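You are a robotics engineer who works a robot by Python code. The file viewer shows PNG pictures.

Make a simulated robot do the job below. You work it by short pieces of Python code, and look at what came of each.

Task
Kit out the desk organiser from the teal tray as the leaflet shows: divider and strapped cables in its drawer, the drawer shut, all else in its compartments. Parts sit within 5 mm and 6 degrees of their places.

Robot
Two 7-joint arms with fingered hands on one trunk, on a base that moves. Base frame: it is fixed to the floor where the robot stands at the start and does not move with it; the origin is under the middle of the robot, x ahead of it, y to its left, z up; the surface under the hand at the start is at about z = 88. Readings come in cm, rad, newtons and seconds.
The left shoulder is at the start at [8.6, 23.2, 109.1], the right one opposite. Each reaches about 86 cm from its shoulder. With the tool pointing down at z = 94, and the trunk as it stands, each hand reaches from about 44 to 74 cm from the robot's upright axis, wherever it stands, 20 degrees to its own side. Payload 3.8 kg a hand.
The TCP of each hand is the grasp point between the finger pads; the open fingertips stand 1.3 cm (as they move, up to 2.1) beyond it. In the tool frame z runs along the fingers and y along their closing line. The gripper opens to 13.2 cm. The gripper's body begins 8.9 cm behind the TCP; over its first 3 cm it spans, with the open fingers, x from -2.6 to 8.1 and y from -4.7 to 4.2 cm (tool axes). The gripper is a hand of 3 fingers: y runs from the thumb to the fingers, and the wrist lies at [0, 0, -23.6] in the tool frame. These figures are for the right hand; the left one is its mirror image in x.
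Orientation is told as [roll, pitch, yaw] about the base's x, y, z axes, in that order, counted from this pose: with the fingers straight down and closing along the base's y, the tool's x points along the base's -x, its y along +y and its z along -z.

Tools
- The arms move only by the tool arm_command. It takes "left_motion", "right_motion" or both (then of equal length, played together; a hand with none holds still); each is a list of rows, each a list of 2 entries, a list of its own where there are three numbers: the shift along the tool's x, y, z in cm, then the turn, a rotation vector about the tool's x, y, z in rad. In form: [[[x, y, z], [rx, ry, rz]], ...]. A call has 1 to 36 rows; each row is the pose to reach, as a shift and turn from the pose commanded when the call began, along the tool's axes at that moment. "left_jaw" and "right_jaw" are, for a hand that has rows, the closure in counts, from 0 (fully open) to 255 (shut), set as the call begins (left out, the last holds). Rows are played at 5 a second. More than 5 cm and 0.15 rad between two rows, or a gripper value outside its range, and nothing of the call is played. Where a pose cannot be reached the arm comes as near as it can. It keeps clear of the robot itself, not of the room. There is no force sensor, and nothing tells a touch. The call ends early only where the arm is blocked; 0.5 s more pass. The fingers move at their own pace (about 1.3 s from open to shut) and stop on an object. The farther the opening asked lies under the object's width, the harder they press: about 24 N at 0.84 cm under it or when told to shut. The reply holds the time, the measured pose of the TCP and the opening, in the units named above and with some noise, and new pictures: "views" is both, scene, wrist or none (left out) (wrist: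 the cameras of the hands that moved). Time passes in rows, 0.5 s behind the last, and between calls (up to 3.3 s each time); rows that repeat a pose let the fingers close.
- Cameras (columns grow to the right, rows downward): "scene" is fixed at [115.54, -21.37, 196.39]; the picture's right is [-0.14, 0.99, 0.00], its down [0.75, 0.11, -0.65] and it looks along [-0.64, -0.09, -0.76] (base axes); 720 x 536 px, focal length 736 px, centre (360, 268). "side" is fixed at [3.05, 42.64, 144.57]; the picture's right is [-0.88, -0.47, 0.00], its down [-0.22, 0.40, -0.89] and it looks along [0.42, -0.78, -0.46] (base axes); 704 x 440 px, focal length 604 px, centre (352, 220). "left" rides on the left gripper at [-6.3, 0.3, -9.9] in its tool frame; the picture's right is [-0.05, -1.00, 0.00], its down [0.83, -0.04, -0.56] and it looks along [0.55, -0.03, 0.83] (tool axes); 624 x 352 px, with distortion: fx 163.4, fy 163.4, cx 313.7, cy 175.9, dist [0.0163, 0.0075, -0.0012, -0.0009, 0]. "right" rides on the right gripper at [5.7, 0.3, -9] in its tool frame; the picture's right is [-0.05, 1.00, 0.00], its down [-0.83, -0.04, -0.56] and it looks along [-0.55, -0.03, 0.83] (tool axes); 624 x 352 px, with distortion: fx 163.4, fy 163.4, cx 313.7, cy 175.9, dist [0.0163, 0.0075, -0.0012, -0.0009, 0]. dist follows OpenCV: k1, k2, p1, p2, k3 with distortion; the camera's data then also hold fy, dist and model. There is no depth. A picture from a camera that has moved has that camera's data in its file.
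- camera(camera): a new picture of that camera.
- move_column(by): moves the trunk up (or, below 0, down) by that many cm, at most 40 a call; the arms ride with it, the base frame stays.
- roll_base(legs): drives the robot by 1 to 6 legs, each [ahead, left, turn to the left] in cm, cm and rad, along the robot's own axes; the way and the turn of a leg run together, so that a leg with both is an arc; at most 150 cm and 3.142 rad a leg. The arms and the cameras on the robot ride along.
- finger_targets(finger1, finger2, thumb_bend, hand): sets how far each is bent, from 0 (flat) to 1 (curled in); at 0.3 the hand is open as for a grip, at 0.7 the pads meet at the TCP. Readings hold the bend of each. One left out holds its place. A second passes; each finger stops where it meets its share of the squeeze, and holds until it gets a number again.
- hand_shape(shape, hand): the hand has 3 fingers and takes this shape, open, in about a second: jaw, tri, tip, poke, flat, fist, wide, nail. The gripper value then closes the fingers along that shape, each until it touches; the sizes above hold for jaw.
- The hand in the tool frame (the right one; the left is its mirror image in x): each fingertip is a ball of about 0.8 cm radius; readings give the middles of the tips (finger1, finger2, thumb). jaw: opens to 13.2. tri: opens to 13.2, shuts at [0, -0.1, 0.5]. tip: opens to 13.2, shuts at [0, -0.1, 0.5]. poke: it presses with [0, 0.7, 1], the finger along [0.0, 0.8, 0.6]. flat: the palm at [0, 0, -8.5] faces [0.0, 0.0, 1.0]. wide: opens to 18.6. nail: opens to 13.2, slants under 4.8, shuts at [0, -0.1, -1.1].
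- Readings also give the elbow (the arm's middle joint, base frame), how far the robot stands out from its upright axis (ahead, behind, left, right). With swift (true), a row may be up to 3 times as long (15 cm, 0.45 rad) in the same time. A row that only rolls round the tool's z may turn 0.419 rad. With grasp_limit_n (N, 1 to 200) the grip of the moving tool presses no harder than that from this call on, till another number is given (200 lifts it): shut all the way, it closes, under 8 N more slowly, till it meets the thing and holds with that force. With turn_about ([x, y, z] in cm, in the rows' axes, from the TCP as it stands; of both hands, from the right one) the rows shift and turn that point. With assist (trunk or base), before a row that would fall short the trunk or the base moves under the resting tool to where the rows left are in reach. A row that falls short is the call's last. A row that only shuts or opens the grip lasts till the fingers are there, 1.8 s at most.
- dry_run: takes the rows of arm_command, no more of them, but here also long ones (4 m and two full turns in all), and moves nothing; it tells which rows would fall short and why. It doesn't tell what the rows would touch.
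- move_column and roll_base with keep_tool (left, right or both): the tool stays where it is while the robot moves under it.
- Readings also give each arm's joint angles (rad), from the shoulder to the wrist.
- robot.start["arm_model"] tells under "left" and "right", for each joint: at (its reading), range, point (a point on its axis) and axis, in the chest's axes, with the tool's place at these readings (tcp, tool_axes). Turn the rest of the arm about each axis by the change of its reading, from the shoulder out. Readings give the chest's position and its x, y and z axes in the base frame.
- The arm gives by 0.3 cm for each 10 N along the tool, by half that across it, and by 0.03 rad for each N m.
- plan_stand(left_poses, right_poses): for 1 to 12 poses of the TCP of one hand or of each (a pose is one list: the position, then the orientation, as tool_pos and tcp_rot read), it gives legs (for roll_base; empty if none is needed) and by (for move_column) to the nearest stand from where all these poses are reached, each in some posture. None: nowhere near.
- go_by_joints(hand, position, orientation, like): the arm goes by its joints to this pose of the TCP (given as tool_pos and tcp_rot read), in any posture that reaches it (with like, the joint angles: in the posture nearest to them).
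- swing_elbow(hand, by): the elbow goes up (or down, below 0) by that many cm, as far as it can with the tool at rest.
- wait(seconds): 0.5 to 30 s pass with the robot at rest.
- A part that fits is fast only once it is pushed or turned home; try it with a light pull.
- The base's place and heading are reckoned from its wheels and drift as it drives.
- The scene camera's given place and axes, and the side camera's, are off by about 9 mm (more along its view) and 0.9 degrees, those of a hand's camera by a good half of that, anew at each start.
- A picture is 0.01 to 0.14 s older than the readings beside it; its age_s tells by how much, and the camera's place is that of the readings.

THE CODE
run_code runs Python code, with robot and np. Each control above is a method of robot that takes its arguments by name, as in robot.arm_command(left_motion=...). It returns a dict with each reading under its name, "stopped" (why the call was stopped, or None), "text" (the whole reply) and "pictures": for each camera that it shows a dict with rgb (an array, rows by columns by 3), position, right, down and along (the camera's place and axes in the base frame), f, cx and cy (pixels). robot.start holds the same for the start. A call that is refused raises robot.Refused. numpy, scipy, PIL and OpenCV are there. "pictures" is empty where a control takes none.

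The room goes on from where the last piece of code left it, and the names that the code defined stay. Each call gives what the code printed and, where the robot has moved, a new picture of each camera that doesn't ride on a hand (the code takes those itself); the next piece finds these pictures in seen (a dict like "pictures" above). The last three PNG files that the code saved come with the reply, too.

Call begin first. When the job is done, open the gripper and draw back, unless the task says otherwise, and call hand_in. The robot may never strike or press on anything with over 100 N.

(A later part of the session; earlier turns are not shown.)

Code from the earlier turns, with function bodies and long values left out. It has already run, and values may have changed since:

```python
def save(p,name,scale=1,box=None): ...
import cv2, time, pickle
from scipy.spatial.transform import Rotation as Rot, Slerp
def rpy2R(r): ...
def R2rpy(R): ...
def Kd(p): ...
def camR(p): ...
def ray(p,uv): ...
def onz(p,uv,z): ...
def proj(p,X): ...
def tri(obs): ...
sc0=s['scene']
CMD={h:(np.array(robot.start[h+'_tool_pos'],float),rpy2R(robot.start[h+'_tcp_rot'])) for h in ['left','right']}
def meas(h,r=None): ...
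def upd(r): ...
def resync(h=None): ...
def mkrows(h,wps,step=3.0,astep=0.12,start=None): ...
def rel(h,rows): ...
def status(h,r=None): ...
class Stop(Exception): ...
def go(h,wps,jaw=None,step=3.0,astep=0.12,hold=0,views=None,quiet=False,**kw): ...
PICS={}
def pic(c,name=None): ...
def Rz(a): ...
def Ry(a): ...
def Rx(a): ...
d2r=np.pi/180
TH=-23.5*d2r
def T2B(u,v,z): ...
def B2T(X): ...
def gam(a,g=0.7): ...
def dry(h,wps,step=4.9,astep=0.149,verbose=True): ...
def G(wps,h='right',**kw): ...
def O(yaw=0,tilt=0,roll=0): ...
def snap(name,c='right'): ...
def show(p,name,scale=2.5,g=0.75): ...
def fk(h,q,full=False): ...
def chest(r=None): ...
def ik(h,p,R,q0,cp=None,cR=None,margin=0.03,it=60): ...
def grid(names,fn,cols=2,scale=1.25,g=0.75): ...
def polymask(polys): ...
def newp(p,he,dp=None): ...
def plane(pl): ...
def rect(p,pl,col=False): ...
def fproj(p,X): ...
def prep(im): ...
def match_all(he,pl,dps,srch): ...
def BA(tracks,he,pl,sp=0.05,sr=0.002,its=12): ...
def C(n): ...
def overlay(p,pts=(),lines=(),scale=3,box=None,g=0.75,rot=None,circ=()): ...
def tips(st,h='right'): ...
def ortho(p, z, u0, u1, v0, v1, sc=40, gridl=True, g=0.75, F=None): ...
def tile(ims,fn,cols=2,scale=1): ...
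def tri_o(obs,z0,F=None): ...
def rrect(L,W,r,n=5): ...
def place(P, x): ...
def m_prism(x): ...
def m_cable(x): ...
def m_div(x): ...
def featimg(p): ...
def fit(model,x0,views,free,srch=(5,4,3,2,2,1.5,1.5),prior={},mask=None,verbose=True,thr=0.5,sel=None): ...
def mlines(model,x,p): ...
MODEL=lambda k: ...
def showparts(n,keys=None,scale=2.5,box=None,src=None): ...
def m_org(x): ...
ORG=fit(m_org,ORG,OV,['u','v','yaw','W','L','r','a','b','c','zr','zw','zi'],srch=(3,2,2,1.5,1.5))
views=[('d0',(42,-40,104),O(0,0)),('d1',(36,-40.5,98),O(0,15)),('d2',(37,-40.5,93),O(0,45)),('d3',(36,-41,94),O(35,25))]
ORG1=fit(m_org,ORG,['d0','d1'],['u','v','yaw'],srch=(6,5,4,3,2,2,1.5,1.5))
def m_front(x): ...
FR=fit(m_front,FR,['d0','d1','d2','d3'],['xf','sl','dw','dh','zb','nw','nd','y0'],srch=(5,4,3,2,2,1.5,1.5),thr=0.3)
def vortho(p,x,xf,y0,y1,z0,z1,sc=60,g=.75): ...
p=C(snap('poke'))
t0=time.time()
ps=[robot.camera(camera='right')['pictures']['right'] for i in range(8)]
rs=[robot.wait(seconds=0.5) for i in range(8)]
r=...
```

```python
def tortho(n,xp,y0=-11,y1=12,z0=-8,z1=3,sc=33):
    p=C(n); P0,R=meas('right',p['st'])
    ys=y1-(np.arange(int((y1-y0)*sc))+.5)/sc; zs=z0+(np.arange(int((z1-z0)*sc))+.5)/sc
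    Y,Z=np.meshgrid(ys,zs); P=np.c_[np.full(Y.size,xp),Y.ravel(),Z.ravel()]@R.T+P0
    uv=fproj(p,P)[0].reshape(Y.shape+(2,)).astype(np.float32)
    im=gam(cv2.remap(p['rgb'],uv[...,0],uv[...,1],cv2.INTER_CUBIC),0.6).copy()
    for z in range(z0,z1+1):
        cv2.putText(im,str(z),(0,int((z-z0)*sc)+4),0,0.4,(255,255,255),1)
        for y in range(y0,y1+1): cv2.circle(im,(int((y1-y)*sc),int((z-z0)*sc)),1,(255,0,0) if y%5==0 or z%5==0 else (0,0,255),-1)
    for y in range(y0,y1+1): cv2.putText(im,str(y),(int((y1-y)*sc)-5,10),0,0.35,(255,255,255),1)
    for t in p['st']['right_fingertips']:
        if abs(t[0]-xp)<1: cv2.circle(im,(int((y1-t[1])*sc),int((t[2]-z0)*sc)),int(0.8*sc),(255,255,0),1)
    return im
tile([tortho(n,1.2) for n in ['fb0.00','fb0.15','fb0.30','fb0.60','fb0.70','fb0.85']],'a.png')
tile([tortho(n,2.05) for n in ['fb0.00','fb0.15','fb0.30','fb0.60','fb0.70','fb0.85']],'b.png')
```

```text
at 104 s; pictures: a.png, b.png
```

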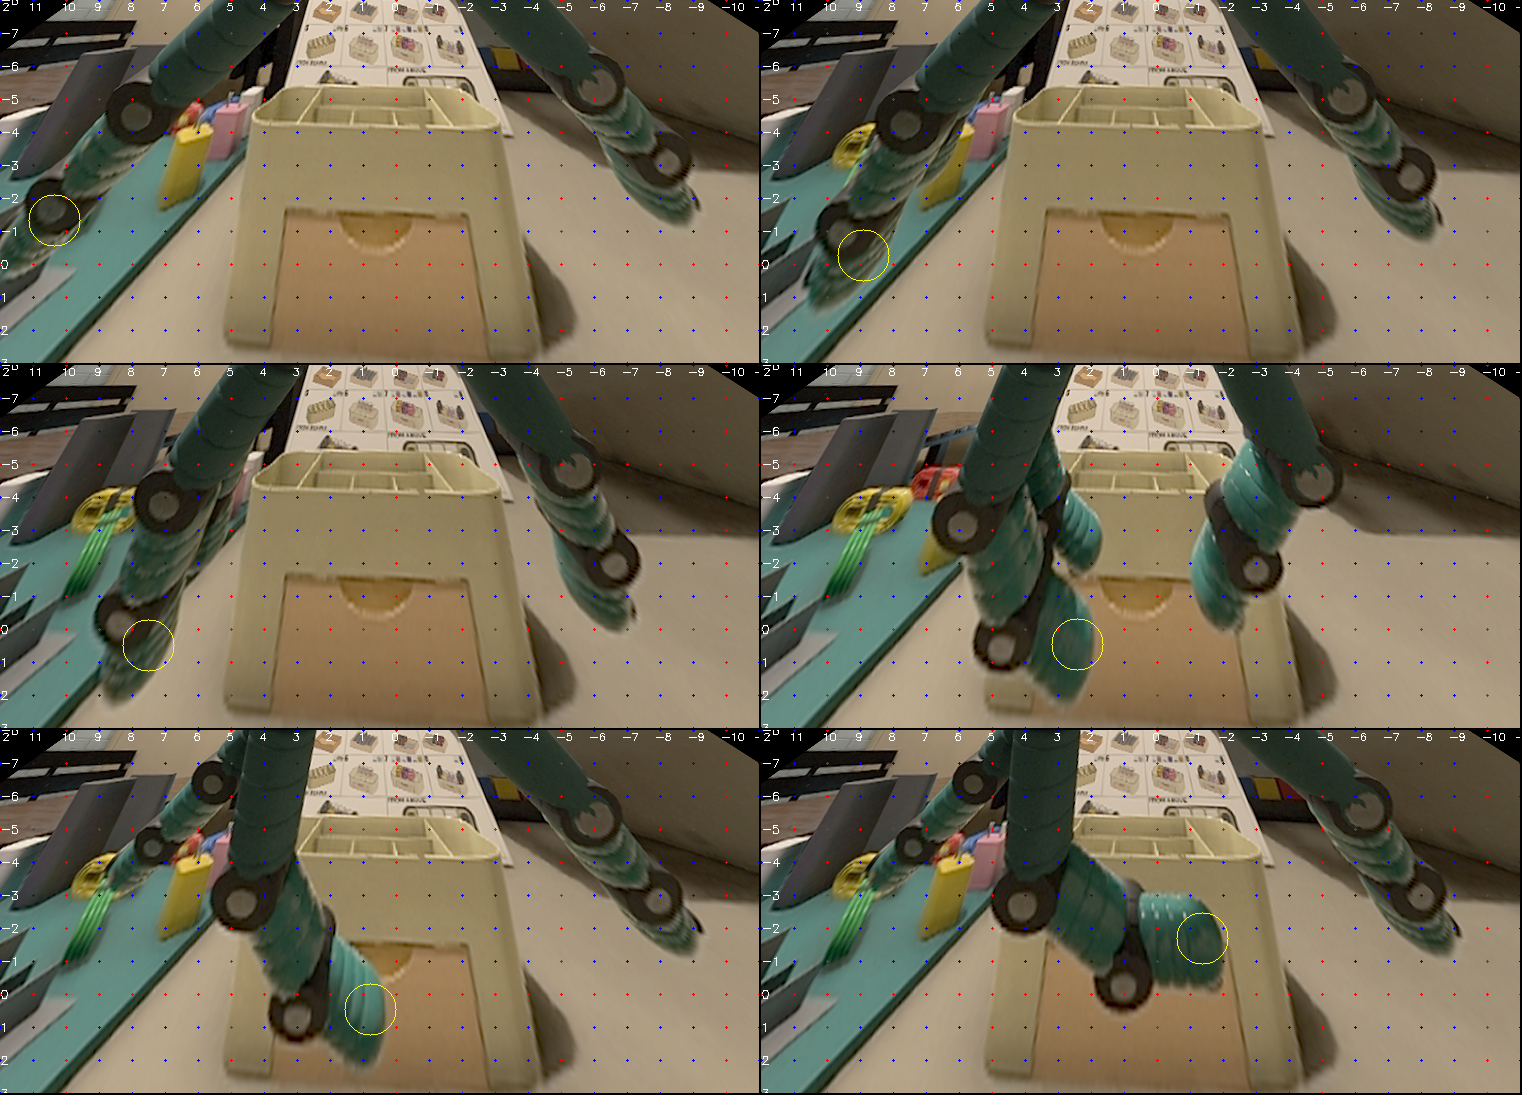

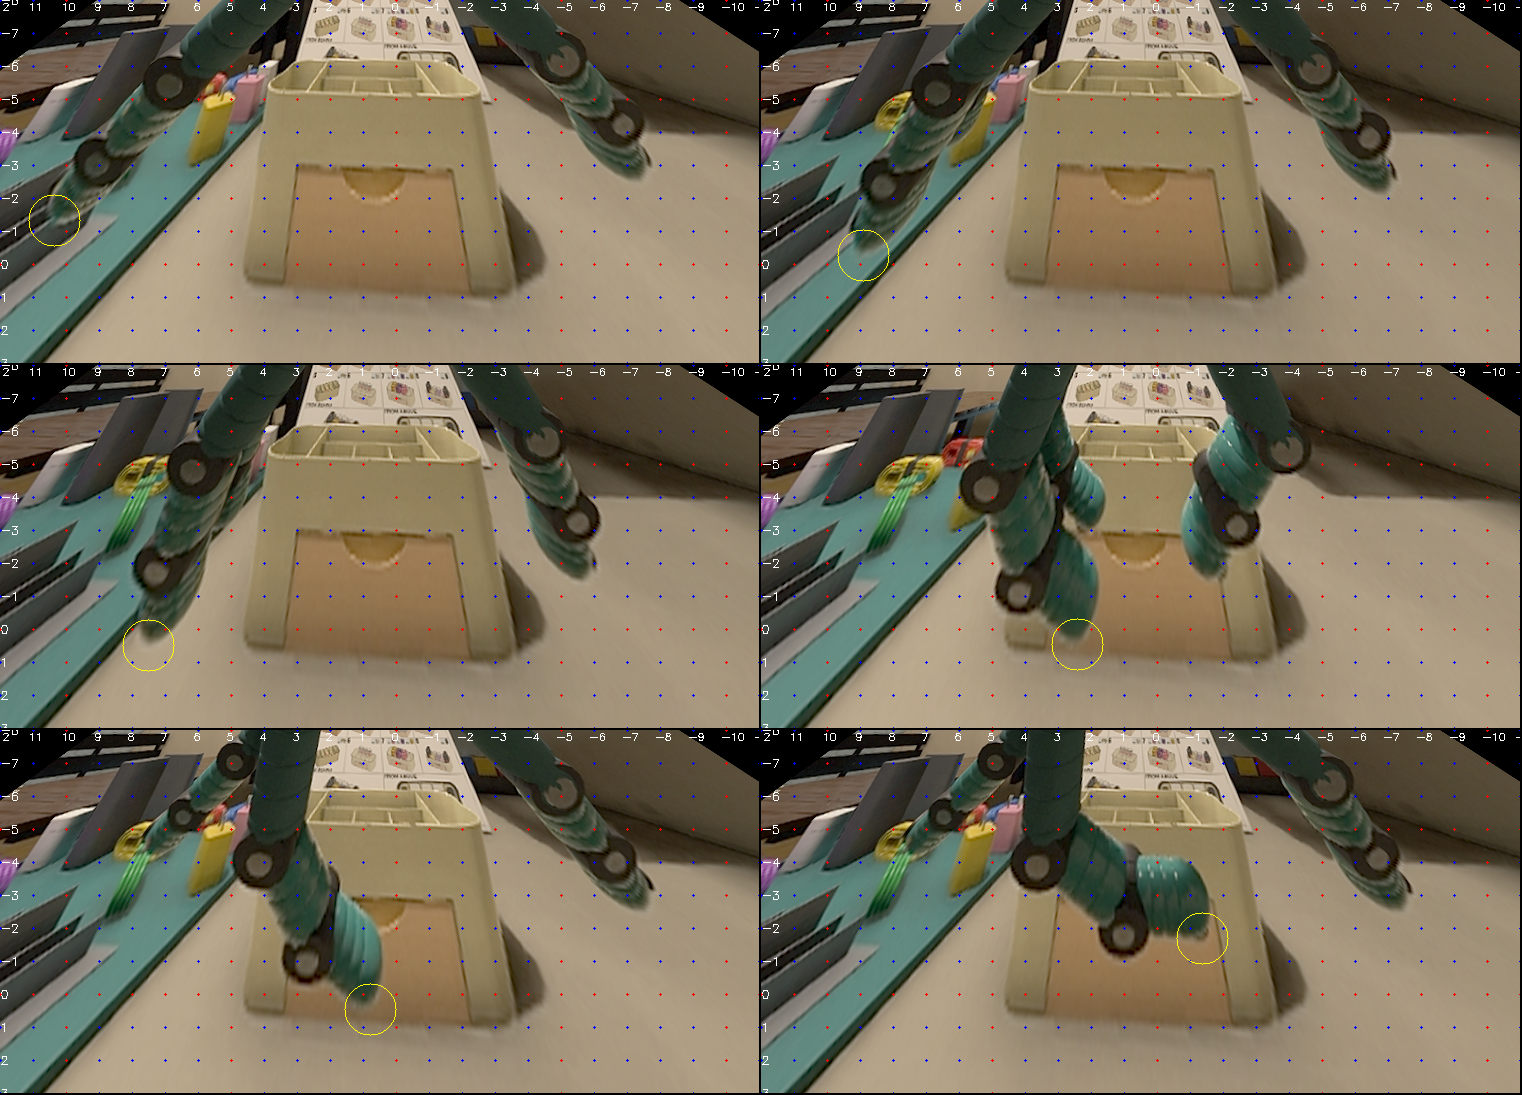

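```python
r=upd(robot.hand_shape(shape='jaw',hand='right'))
r=upd(robot.finger_targets(finger1=0.3,finger2=1.0,thumb_bend=0.3,hand='right'))
rs=[robot.wait(seconds=0.5) for i in range(8)]; upd(rs[-1])
TIP=np.mean([r['right_fingertips'] for r in rs[2:]],0); print(TIP,rs[-1]['right_bend'])
def L2B(x,P): return place(np.array(P,float).reshape(-1,3),x)[0] if np.ndim(P)==1 else place(np.array(P,float),x)
def B2L(x,X):
    R=Rz(x['yaw']*d2r)@Ry(x.get('ry',0)*d2r)@Rx(x.get('rx',0)*d2r)
    return (B2T(X)-[x['u'],x['v'],x['z0']])@R
def hookR(x,al): return O(x['yaw'],90-al)@Rz(-np.pi/2)
def hook(x,P,al): 
    R=hookR(x,al); return (L2B(x,P)-R@TIP[0],R)
wp=[(T2B(30,-41,104),O(0,45)),hook(FR,[-12,0.1,8],20),hook(FR,[-8.2,0.1,4.72],8)]
G(wp)
def tealmask(p,d=3):
    a=p['rgb'].astype(float); m=(a[...,1]>1.12*a[...,0]+2)|(a.max(2)<45)
    m=cv2.morphologyEx(m.astype(np.uint8),cv2.MORPH_OPEN,np.ones((3,3)))
    return cv2.dilate(m,np.ones((2*d+1,2*d+1)))>0
def m_both(x):
    P1,_,l1=m_front(x); W=x['W']/2
    P2=place(np.array([[-W,8.5,x['zr']],[-W,-8.5,x['zr']]]),x); n=len(P1)
    return np.vstack([P1,P2]),False,l1+[[n,n+1]]
p=snap('h1'); p['mask']=tealmask(p)
F1=fit(m_front,FR,['h1'],['u','v','z0','yaw'],thr=0.3)
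print('FR',FR['u'],FR['v'],FR['yaw'])
P0,R=meas('right'); print('tip in org frame',B2L(F1,P0+R@TIP[0]),B2L(FR,P0+R@TIP[0]))
im=overlay(C('h1'),lines=mlines(m_front,F1,C('h1')),circ=[(P0+R@TIP[0],0.8)],scale=5,box=(130,60,400,330)); im.rotate(90).save('a.png')
```

```text
[[ 1.23  7.37  0.49]
 [-1.18 -2.2  -3.88]
 [ 0.01 -7.63  0.39]] [0.3, 1.0, 0.3]
right t=114.5 pos [ 20.6  -52.15  99.83] err [ 0.1   0.04 -0.26] rot_err [-0.003, -0.002, 0.001] w 13.53 q [0.941, 1.429, -1.279, 2.128, -0.429, -1.004, -1.152] elb [-24.92, -54.28, 116.31] stopped None
{'u': 47.08, 'v': -41.28, 'z0': 87.9, 'yaw': -2.13} n 283 med 0.2 sd [0.03 0.02 0.02 0.18]
FR 47.2263951202308 -41.238224019276 -1.6795175991677331
tip in org frame [-7.96  0.14  4.55] [-8.1   0.15  4.44]
at 115 s; pictures: scene, side, a.png
```

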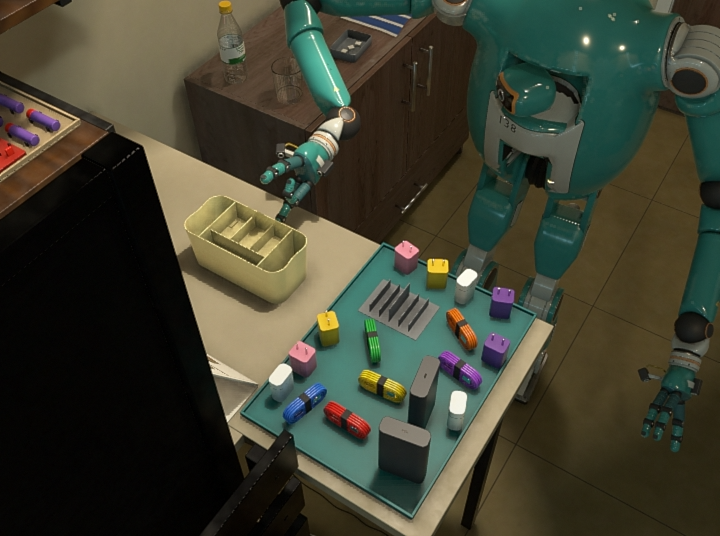

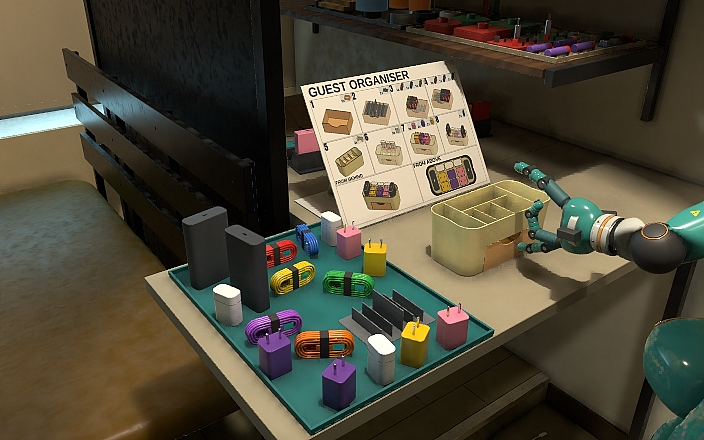

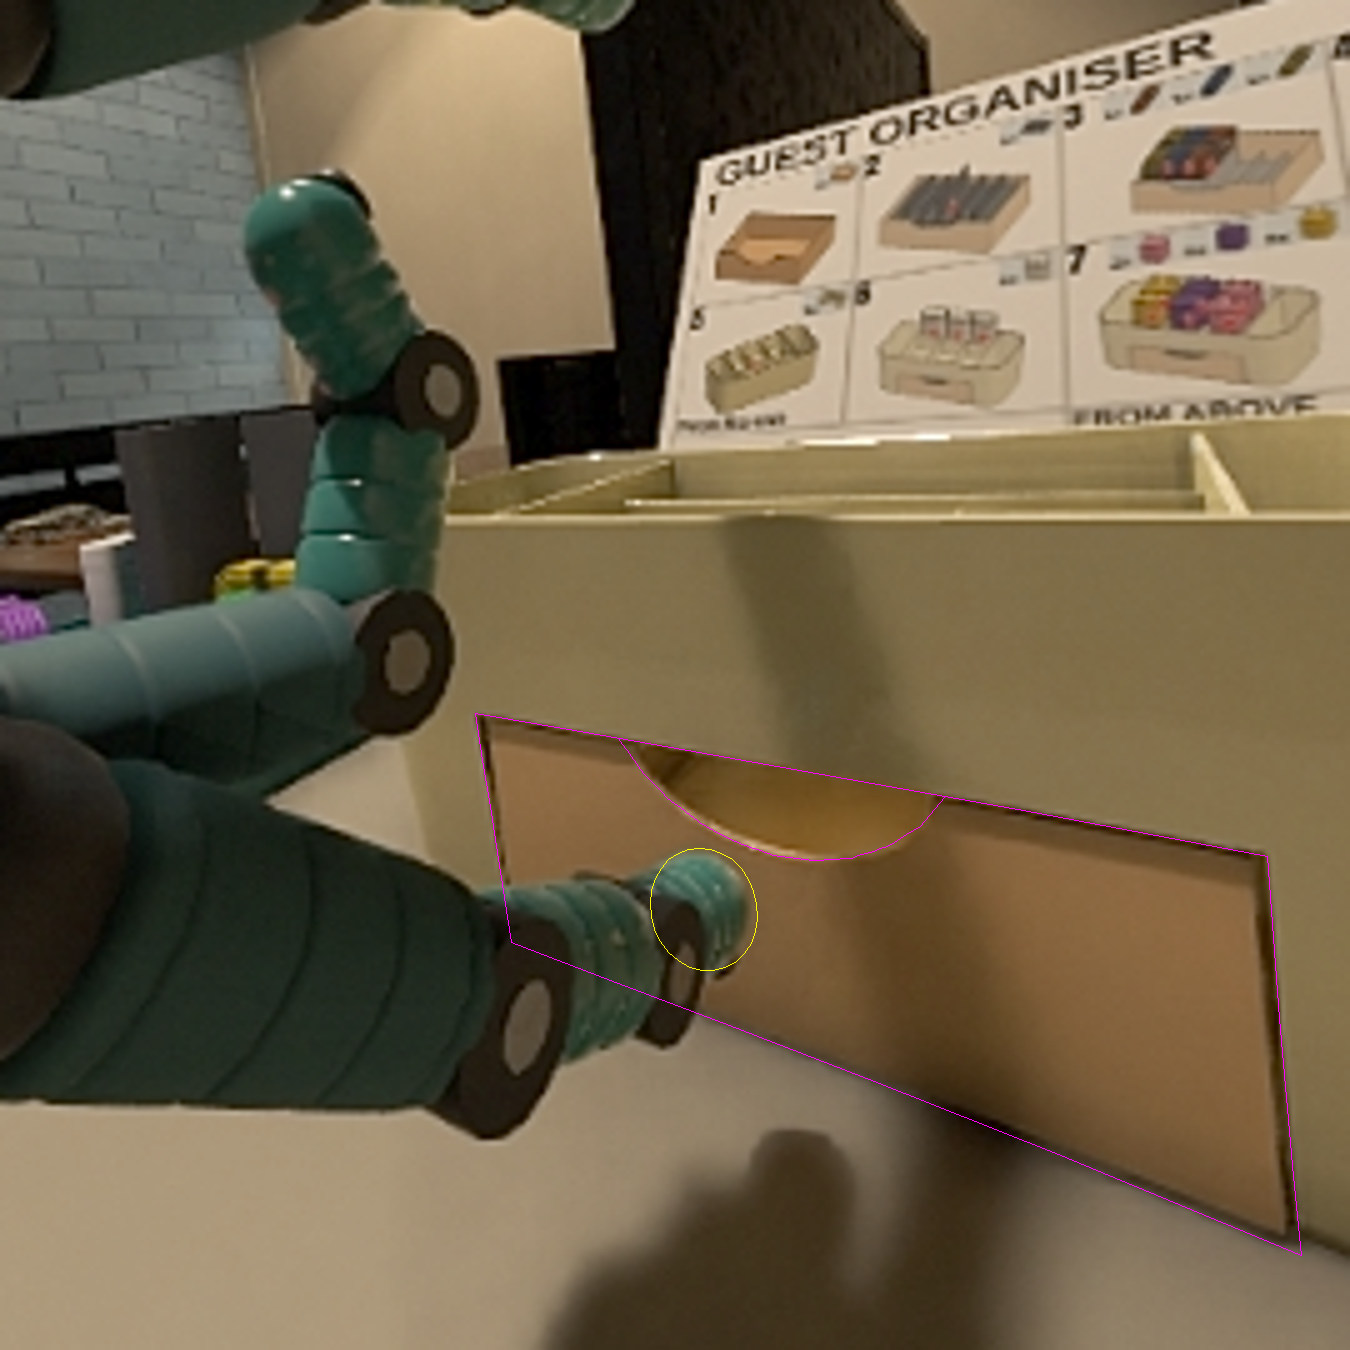

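```python
def tipnow(n=4):
    rs=[robot.wait(seconds=0.5) for i in range(n)]; upd(rs[-1])
    return np.mean([r['right_fingertips'] for r in rs],0)
def nudge(d,step=0.4,h='right',**kw):
    p,R=CMD[h]; return go(h,[(p+np.array(d),R)],step=step,quiet=True,**kw)
def Lvec(x,d): return Rz(TH+x['yaw']*d2r)@np.array(d,float)
def look_hook(n,F):
    t=tipnow(); p=snap(n); p['mask']=tealmask(p)
    F=fit(m_front,F,[n],['u','v','z0','yaw'],thr=0.3)
    P0,R=meas('right'); X=B2L(F,P0+R@t[0]); print(n,'tip',X,'tool',t[0],'err',B2T(P0-CMD['right'][0]))
    im=overlay(C(n),lines=mlines(m_front,F,C(n)),circ=[(P0+R@t[0],0.8)],scale=5,box=(170,100,320,260)).rotate(90,expand=True)
    return F,X,im
X=B2L(F1,P0+R@TIP[0]); ims=[]
nudge(Lvec(F1,np.array([-6.6,0.1,4.74])-X)); F2,X,im=look_hook('h2',F1); ims.append(im)
nudge(Lvec(F1,np.array([-5.8,0.1,4.74])-X),0.2); F2,X,im=look_hook('h3',F2); ims.append(im)
tile(ims,'a.png')
```

```text
{'u': 47.02, 'v': -41.19, 'z0': 87.87, 'yaw': -2.03} n 260 med 0.21 sd [0.03 0.02 0.02 0.15]
h2 tip [-6.5   0.05  4.77] tool [1.23 7.37 0.49] err [ 0.09  0.08 -0.28]
{'u': 46.84, 'v': -41.22, 'z0': 87.85, 'yaw': -1.75} n 273 med 0.14 sd [0.03 0.01 0.02 0.13]
h3 tip [-5.73  0.15  5.  ] tool [1.23 7.37 0.49] err [-0.01  0.08 -0.04]
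at 122 s; pictures: scene, side, a.png
```

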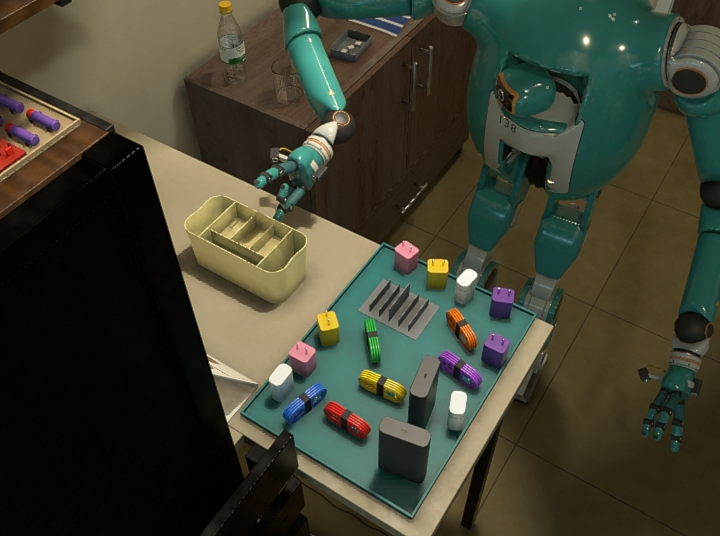

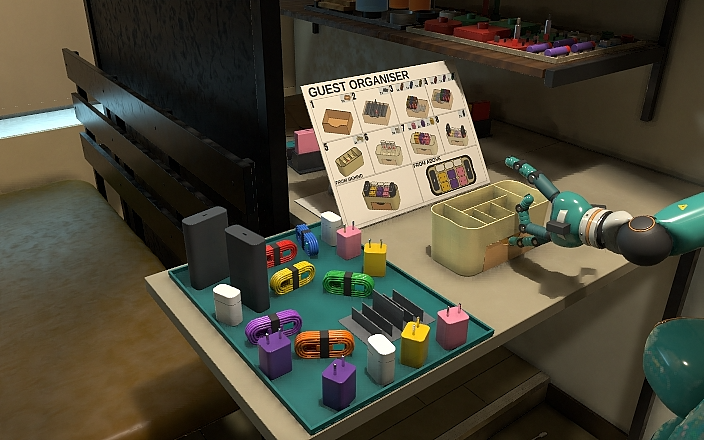

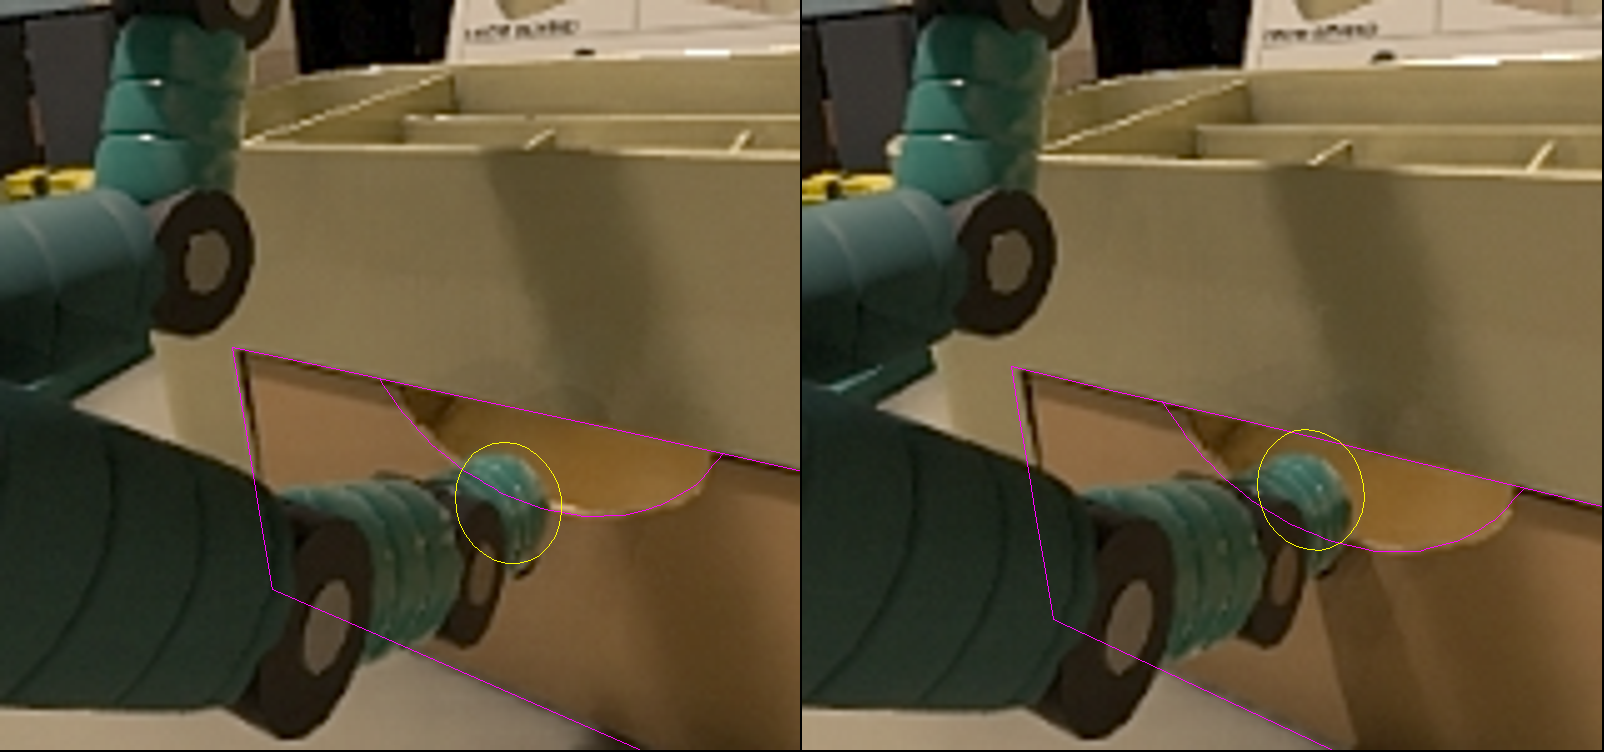

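```python
out=[]
for n,p in PICS.items():
    if 'st' not in p: continue
    P0,R=meas('right',p['st']); o=R.T@(np.array(p['position'])-P0); Rc=R.T@camR(p).T
    out.append((n,o,Rc))
o_m=np.median([o for _,o,_ in out],0); R_m=Rot.from_matrix([r for _,_,r in out]).mean()
print(o_m,R_m.as_matrix())
for n,o,Rc in out: print(n,o-o_m,(Rot.from_matrix(Rc)*R_m.inv()).as_rotvec()*1000)
```

```text
[ 5.67  0.36 -8.96] [[-0.05 -0.83 -0.55]
 [ 1.   -0.04 -0.03]
 [-0.   -0.56  0.83]]
lf1 [-0.05  0.13  0.07] [ 0.27  0.67 -0.41]
lf2 [ 0.12 -0.02 -0.06] [-0.04 -2.78 -0.54]
lf3 [-0.09  0.03  0.02] [3.49 1.49 1.68]
lf4 [-0.08 -0.03 -0.2 ] [-0.71  1.19 -1.28]
lf5 [-0.    0.05 -0.02] [-1.4   0.65 -0.4 ]
o1 [-0.06  0.03  0.23] [ 0.44 -1.04  0.48]
o2 [ 0.06 -0.01 -0.02] [ 0.61  0.86 -1.7 ]
t1 [-0.04  0.01 -0.16] [ 1.58 -1.48 -0.75]
t2 [-0.02 -0.01  0.12] [ 0.79 -1.42  0.92]
t3 [-0.05 -0.12 -0.17] [-0.94  1.03 -0.73]
t4 [-0.07 -0.11  0.09] [-0.73  0.42 -0.71]
t5 [ 0.  -0.1 -0. ] [ 0.08  0.73 -0.98]
t6 [-0.05  0.03  0.03] [ 1.81 -1.87  0.4 ]
t7 [0.13 0.19 0.08] [ 1.81  0.97 -0.32]
t8 [ 0.03 -0.08 -0.01] [0.46 1.14 2.41]
t9 [-0.1  -0.14  0.01] [ 1.41 -1.31  2.2 ]
t10 [ 0.12 -0.02 -0.09] [-0.26  2.17 -1.66]
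t11 [ 0.03 -0.03 -0.08] [ 1.35 -0.1   0.79]
t12 [ 0.06  0.   -0.25] [ 1.    0.66 -1.96]
t13 [-0.01 -0.01  0.11] [-0.41 -1.62 -0.2 ]
t14 [ 0.04 -0.12 -0.05] [ 2.51 -1.11  0.72]
d0 [-0.01 -0.01 -0.1 ] [0.15 0.75 0.12]
d1 [-0.03  0.1   0.01] [ 1.07 -0.41 -0.65]
d2 [-0.09 -0.01 -0.07] [ 3.41 -0.74  2.2 ]
d3 [ 0.   -0.05  0.1 ] [0.72 1.37 1.56]
poke [ 0.07  0.09 -0.01] [-1.2  -0.41  0.51]
fb0.00 [0.08 0.09 0.  ] [-1.2  -0.41  0.51]
fb0.15 [0.08 0.09 0.  ] [-1.2  -0.41  0.51]
fb0.30 [0.08 0.09 0.  ] [-1.2  -0.41  0.51]
fb0.45 [0.08 0.09 0.  ] [-1.2  -0.41  0.51]
fb0.60 [0.08 0.09 0.  ] [-1.2  -0.41  0.51]
fb0.70 [0.08 0.09 0.  ] [-1.2  -0.41  0.51]
fb0.85 [0.08 0.09 0.  ] [-1.2  -0.41  0.51]
fb1.00 [0.08 0.09 0.  ] [-1.2  -0.41  0.51]
h1 [-0.03 -0.13 -0.  ] [-2.44  1.21 -2.11]
h2 [-0.05 -0.11 -0.13] [-4.27  1.52 -1.83]
h3 [-0.07  0.13 -0.13] [-0.95  0.74 -1.84]
at 122 s; pictures: none, as the robot has not moved
```

```python
oo=[o for n,o,_ in out if not n.startswith('fb')]
MO=np.mean(oo,0); MR=R_m.as_matrix(); print(MO)
def toolpose(p):
    p=PICS[p] if isinstance(p,str) else p
    R=camR(p).T@MR.T; return np.array(p['position'])-R@MO,R
for n,p in PICS.items():
    if n in ('h1','h2','h3'):
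        F=fit(m_front,F2,[n],['u','v','z0','yaw'],thr=0.3)
        P0,R=toolpose(n); print(n,B2L(F,P0+R@TIP[0]))
print('cam-derived err',B2T(toolpose('h3')[0]-CMD['right'][0]))
def look_hook(n,F):
    t=tipnow(); p=snap(n); p['mask']=tealmask(p)
    F=fit(m_front,F,[n],['u','v','z0','yaw'],thr=0.3)
    P0,R=toolpose(n); X=B2L(F,P0+R@t[0]); print(n,'tip',X,'tool',t[0],'err',B2T(P0-CMD['right'][0]),B2T(meas('right')[0]-CMD['right'][0]))
    im=overlay(C(n),lines=mlines(m_front,F,C(n)),circ=[(P0+R@t[0],0.8)],scale=5,box=(170,100,320,260)).rotate(90,expand=True)
    return F,X,im
F2,X,im=look_hook('h3b',F2); im.save('a.png')
```

```text
[ 5.66  0.35 -8.98]
{'u': 47.08, 'v': -41.28, 'z0': 87.9, 'yaw': -2.13} n 283 med 0.2 sd [0.03 0.02 0.02 0.18]
h1 [-7.94  0.13  4.63]
{'u': 47.02, 'v': -41.19, 'z0': 87.87, 'yaw': -2.03} n 260 med 0.21 sd [0.03 0.02 0.02 0.15]
h2 [-6.62  0.06  4.83]
{'u': 46.84, 'v': -41.22, 'z0': 87.85, 'yaw': -1.74} n 273 med 0.14 sd [0.03 0.01 0.02 0.12]
h3 [-5.85  0.19  4.86]
cam-derived err [-0.13  0.14 -0.18]
{'u': 46.86, 'v': -41.22, 'z0': 87.84, 'yaw': -1.78} n 264 med 0.17 sd [0.03 0.01 0.02 0.13]
h3b tip [-5.87  0.19  4.87] tool [1.23 7.37 0.49] err [-0.13  0.14 -0.18] [-0.01  0.08 -0.04]
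at 125 s; pictures: scene, side, a.png
```

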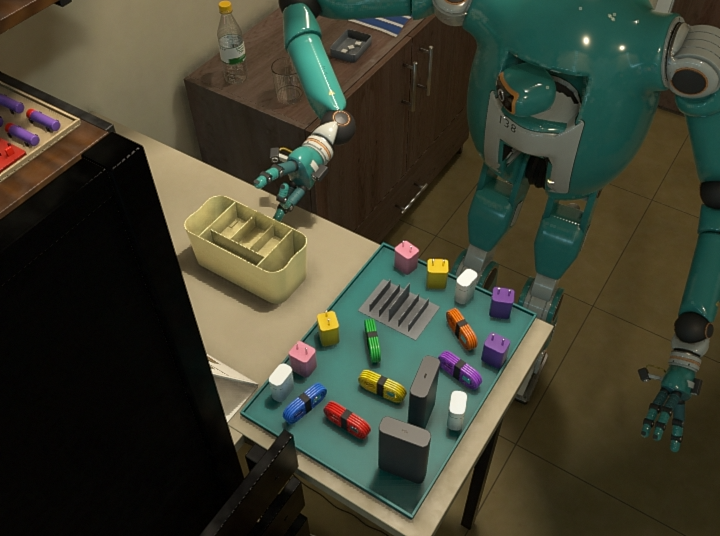

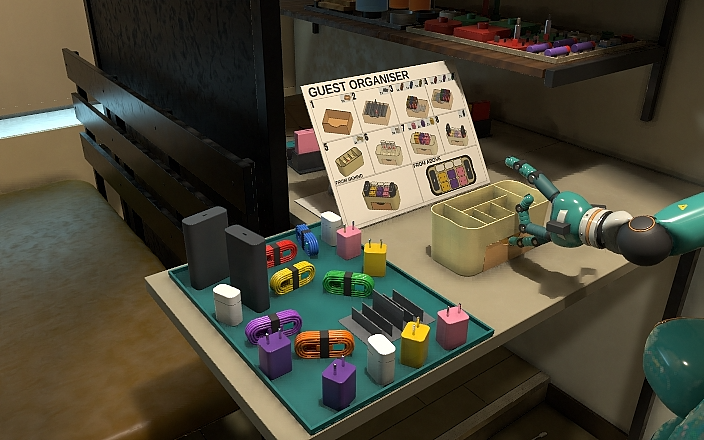

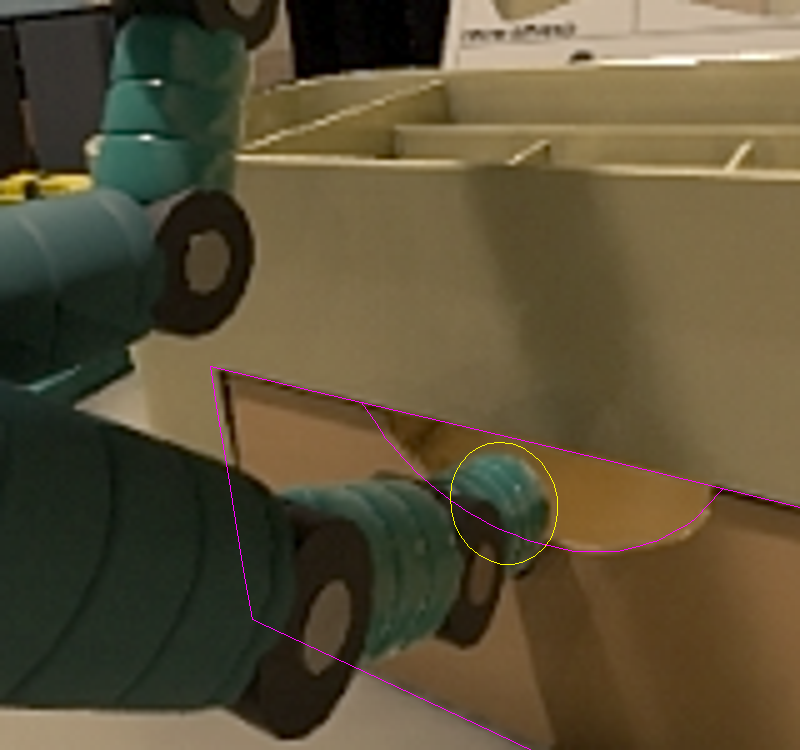

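```python
def shift_scene(ref,new,box):
    a=cv2.cvtColor(ref['rgb'],cv2.COLOR_RGB2GRAY).astype(np.float32)[box[1]:box[3],box[0]:box[2]]
    b=cv2.cvtColor(new['rgb'],cv2.COLOR_RGB2GRAY).astype(np.float32)[box[1]:box[3],box[0]:box[2]]
    W=np.eye(2,3,dtype=np.float32)
    try: cv2.findTransformECC(a,b,W,cv2.MOTION_TRANSLATION,(3,50,1e-5),None,3)
    except Exception as e: return None
    return np.round(W[:,2],2)
def orgshift():
    s1=robot.camera(camera='scene')['pictures']['scene']
    return shift_scene(sc0,s1,(182,215,215,270)),shift_scene(sc0,s1,(255,262,305,306))
ims=[]
nudge(Lvec(F1,[0.55,-0.05,-0.08]),0.15); F2,X,im=look_hook('h4',F2); ims.append(im); print(orgshift())
nudge(Lvec(F1,[0.55,0,-0.05]),0.15); F2,X,im=look_hook('h5',F2); ims.append(im); print(orgshift())
tile(ims,'a.png')
```

```text
{'u': 47.69, 'v': -41.34, 'z0': 87.48, 'yaw': -1.7} n 186 med 0.12 sd [0.04 0.01 0.03 0.14]
h4 tip [-6.    0.15  5.22] tool [1.23 7.37 0.49] err [ 0.04  0.04 -0.12] [-0.06  0.04 -0.19]
(array([-0.06,  0.05], dtype=float32), array([-1.56, -1.21], dtype=float32))
{'u': 48.07, 'v': -41.23, 'z0': 87.45, 'yaw': -1.46} n 173 med 0.14 sd [0.04 0.02 0.03 0.15]
h5 tip [-5.97  0.16  5.13] tool [1.23 7.44 0.54] err [-0.15  0.18 -0.12] [-0.03 -0.01 -0.11]
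(array([-1.95,  1.66], dtype=float32), array([-2.62,  0.51], dtype=float32))
at 132 s; pictures: scene, side, a.png
```

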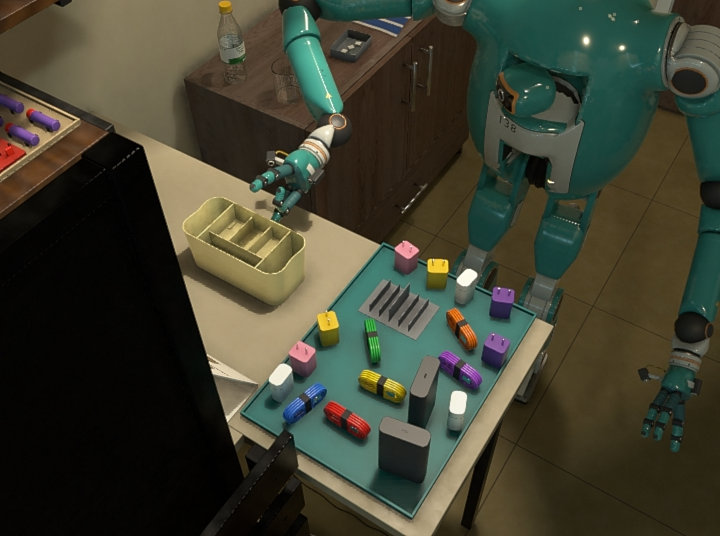

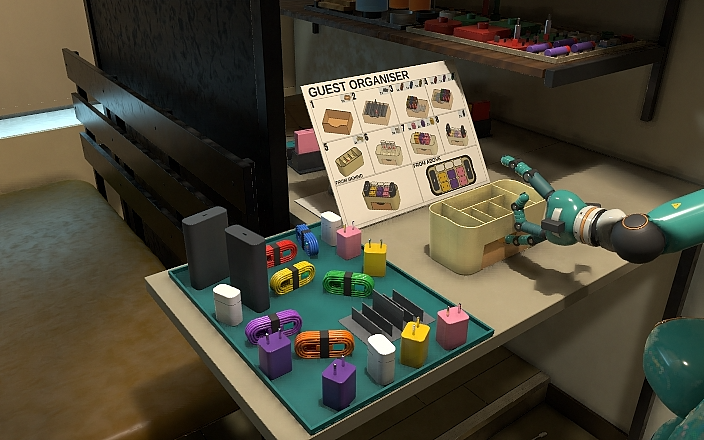

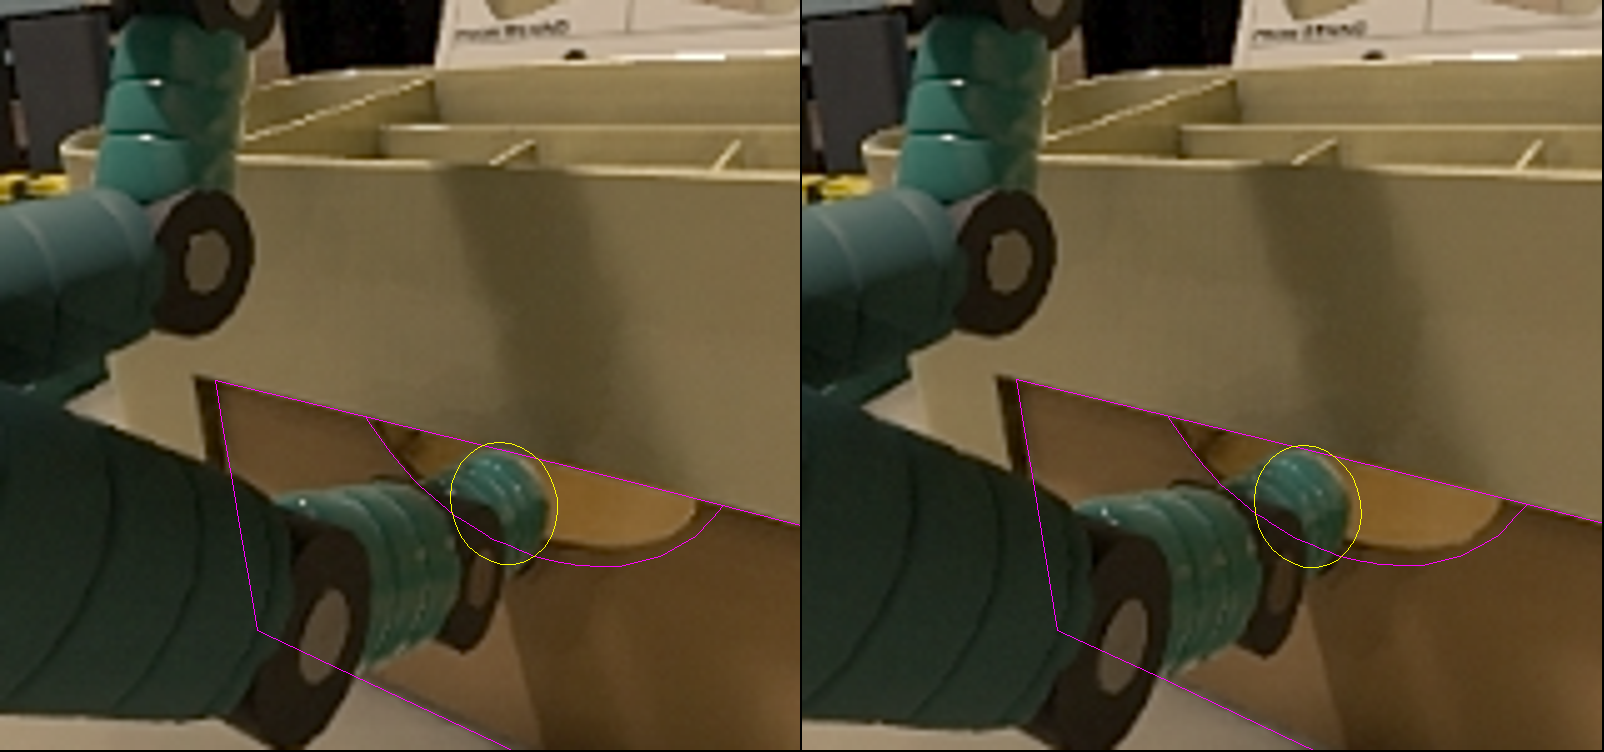

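```python
nudge(Lvec(F1,[-2.5,0,0]),0.5); p=snap('h6'); p['mask']=tealmask(p)
print(orgshift())
def crop(n,box,scale,g=0.6,rot=0):
    return overlay(PICS[n] if isinstance(n,str) else n,scale=scale,box=box,g=g).rotate(rot,expand=True)
tile([crop('h6',(200,190,240,230),14,rot=90),crop('h1',(335,105,375,145),14,rot=90),crop('fb1.00',(340,125,380,165),14),crop('fb0.85',(315,160,355,200),14),crop('fb0.70',(285,175,325,215),14),crop('fb0.30',(385,160,425,200),14)],'a.png',3)
tile([crop('h5',(170,150,300,280),6,rot=90),crop('h6',(170,150,300,280),6,rot=90)],'b.png')
```

```text
(array([-1.94,  1.68], dtype=float32), array([-2.62,  0.5 ], dtype=float32))
at 134 s; pictures: scene, side, a.png, b.png
```

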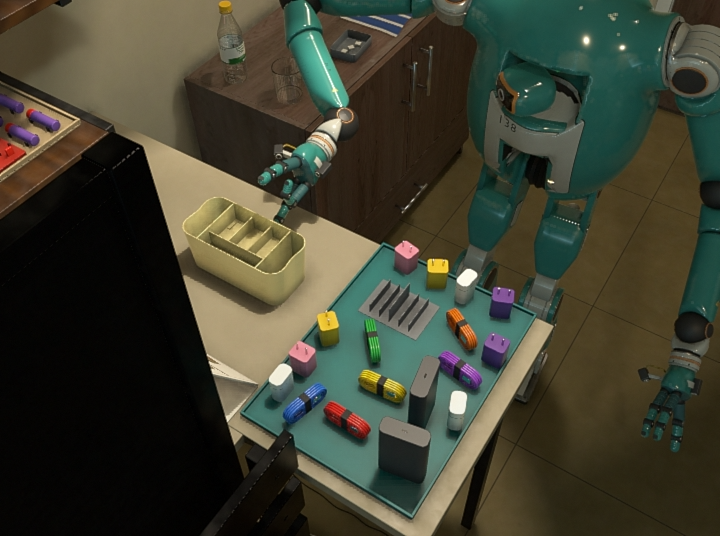

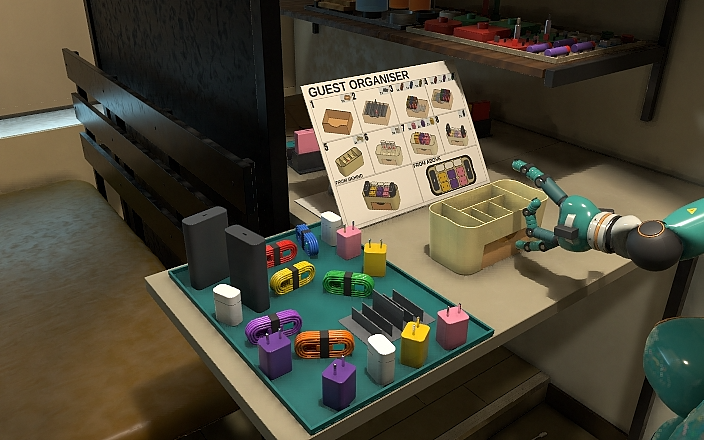

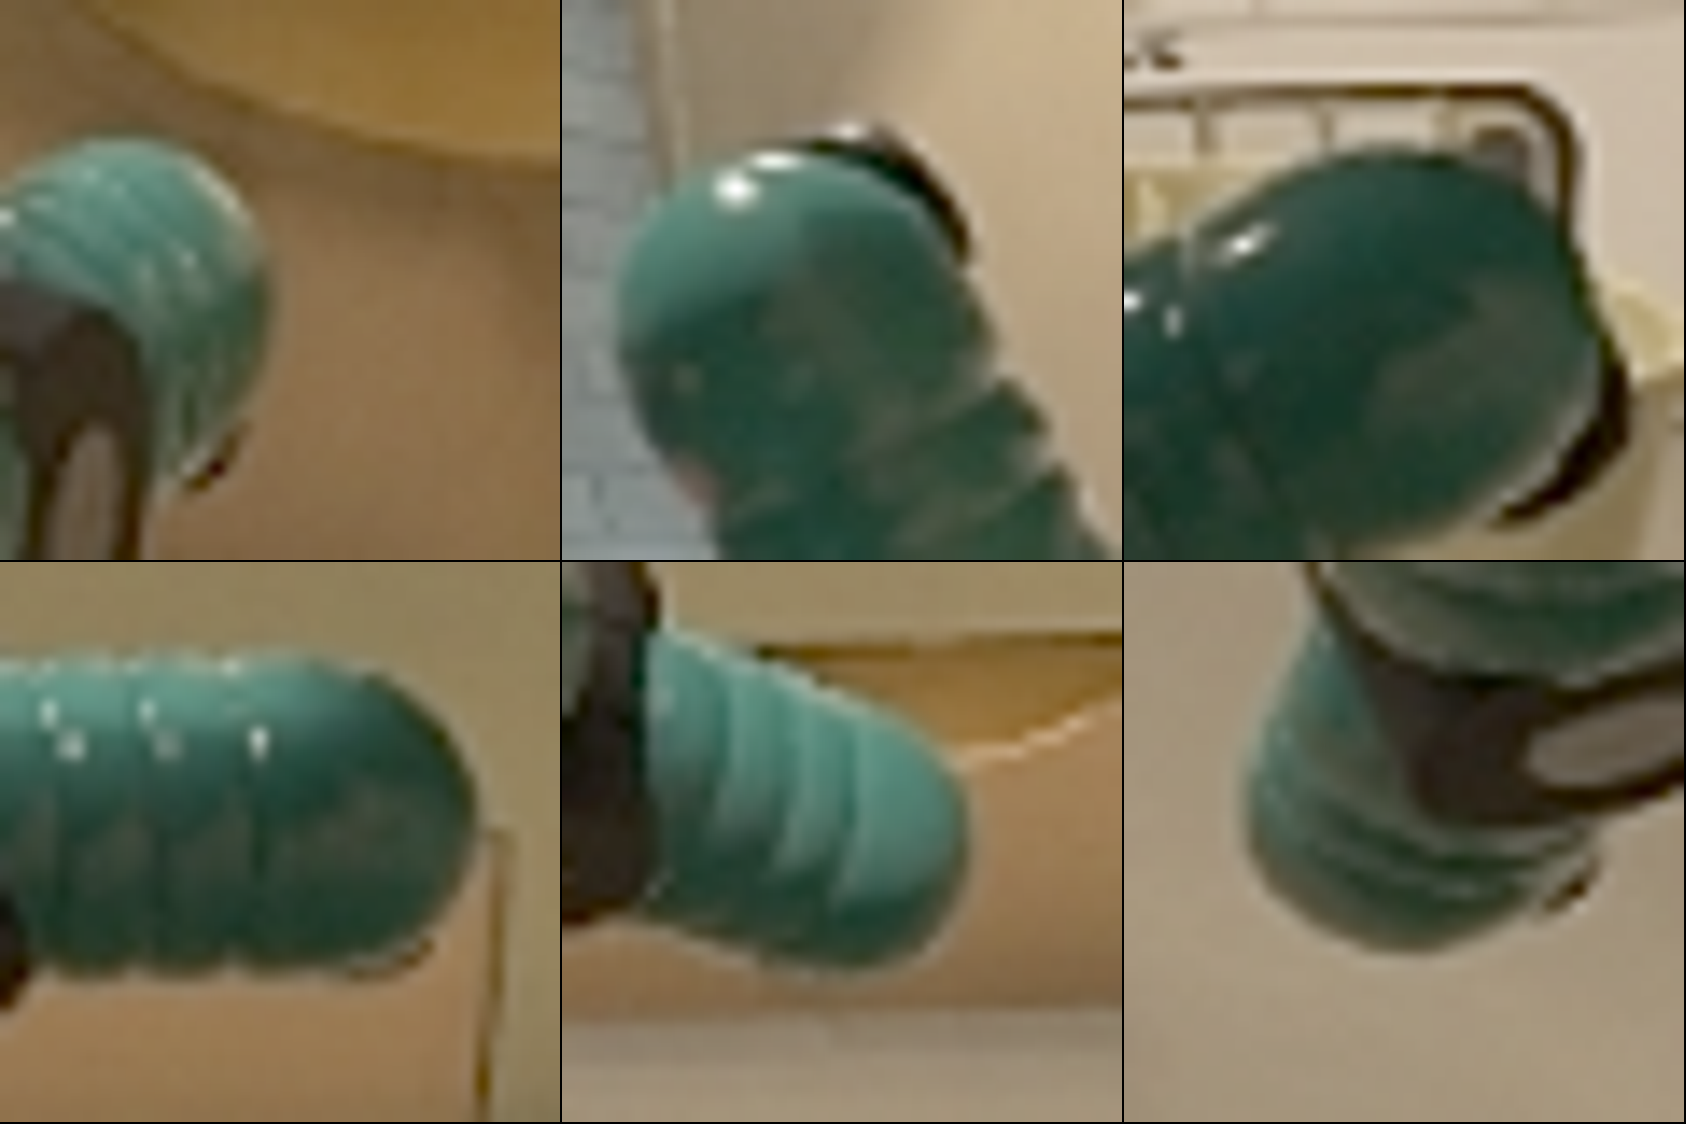

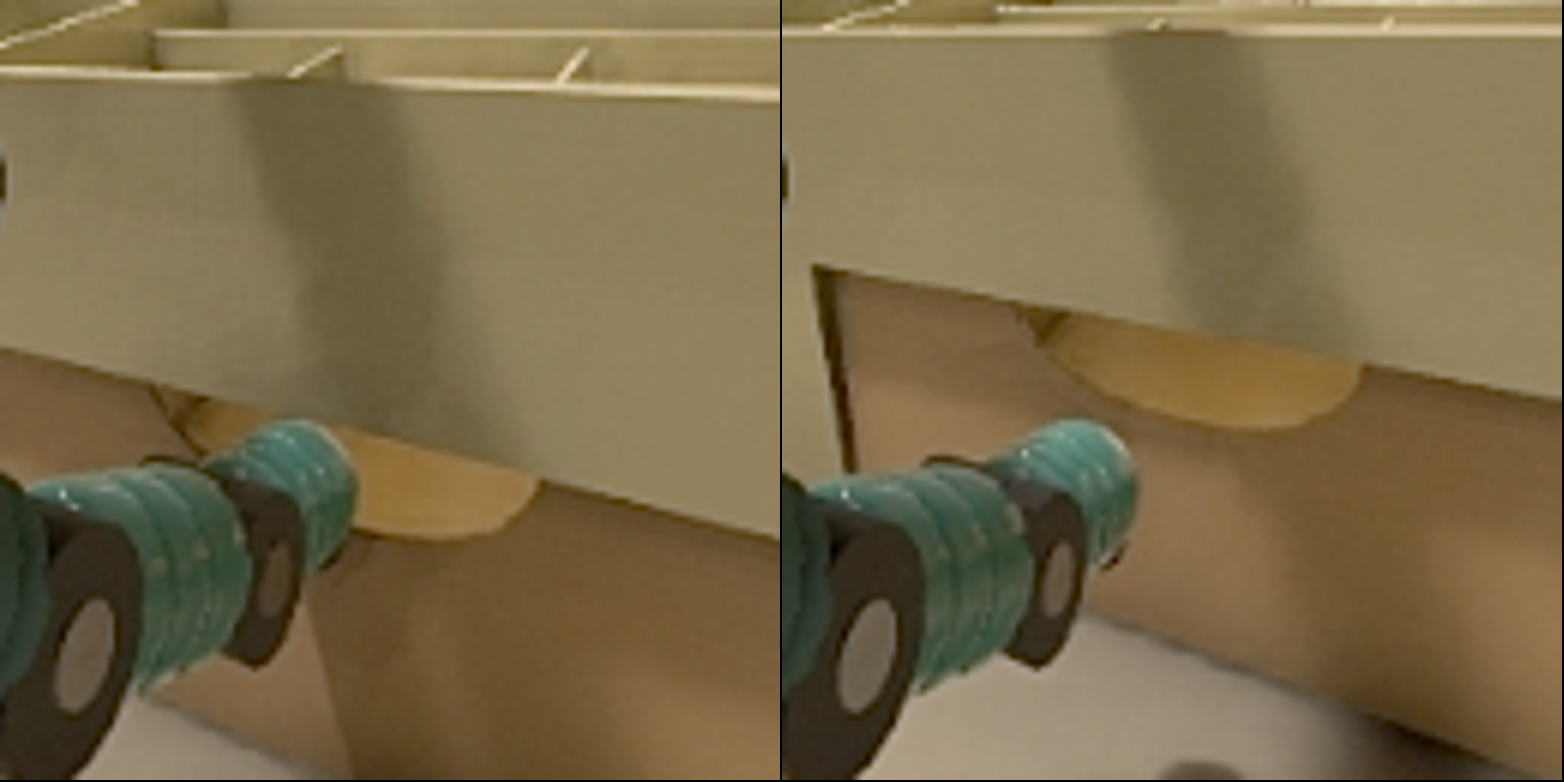

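```python
tile([crop('h6',(140,140,290,330),6,rot=90,g=0.7)],'a.png',1)
nudge(Lvec(F1,[-2,0,0]),1)
r=upd(robot.hand_shape(shape='jaw',hand='right'))
G([(T2B(34,-41,100),O(0,50)),(T2B(38,-41,93),O(0,45))]); snap('d4')
G([(T2B(38,-41,95),O(0,15))]); snap('d5')
tile([crop('d4',(225,130,425,230),8,g=0.7),crop('d5',(225,130,425,230),8,g=0.7)],'b.png',1)
```

```text
right t=139.5 pos [ 18.55 -52.71  93.15] err [0.05 0.04 0.15] rot_err [-0.003, 0.001, 0.002] w 13.13 q [0.951, 1.44, -1.044, 2.011, 0.709, -0.866, -0.415] elb [-24.59, -54.18, 117.29] stopped None
right t=141.4 pos [ 18.5  -52.73  95.02] err [0.   0.02 0.02] rot_err [-0.0, 0.004, 0.005] w 13.13 q [1.283, 1.274, -1.121, 1.606, 1.44, -1.297, -0.942] elb [-16.88, -53.31, 119.69] stopped None
at 142 s; pictures: scene, side, a.png, b.png
```

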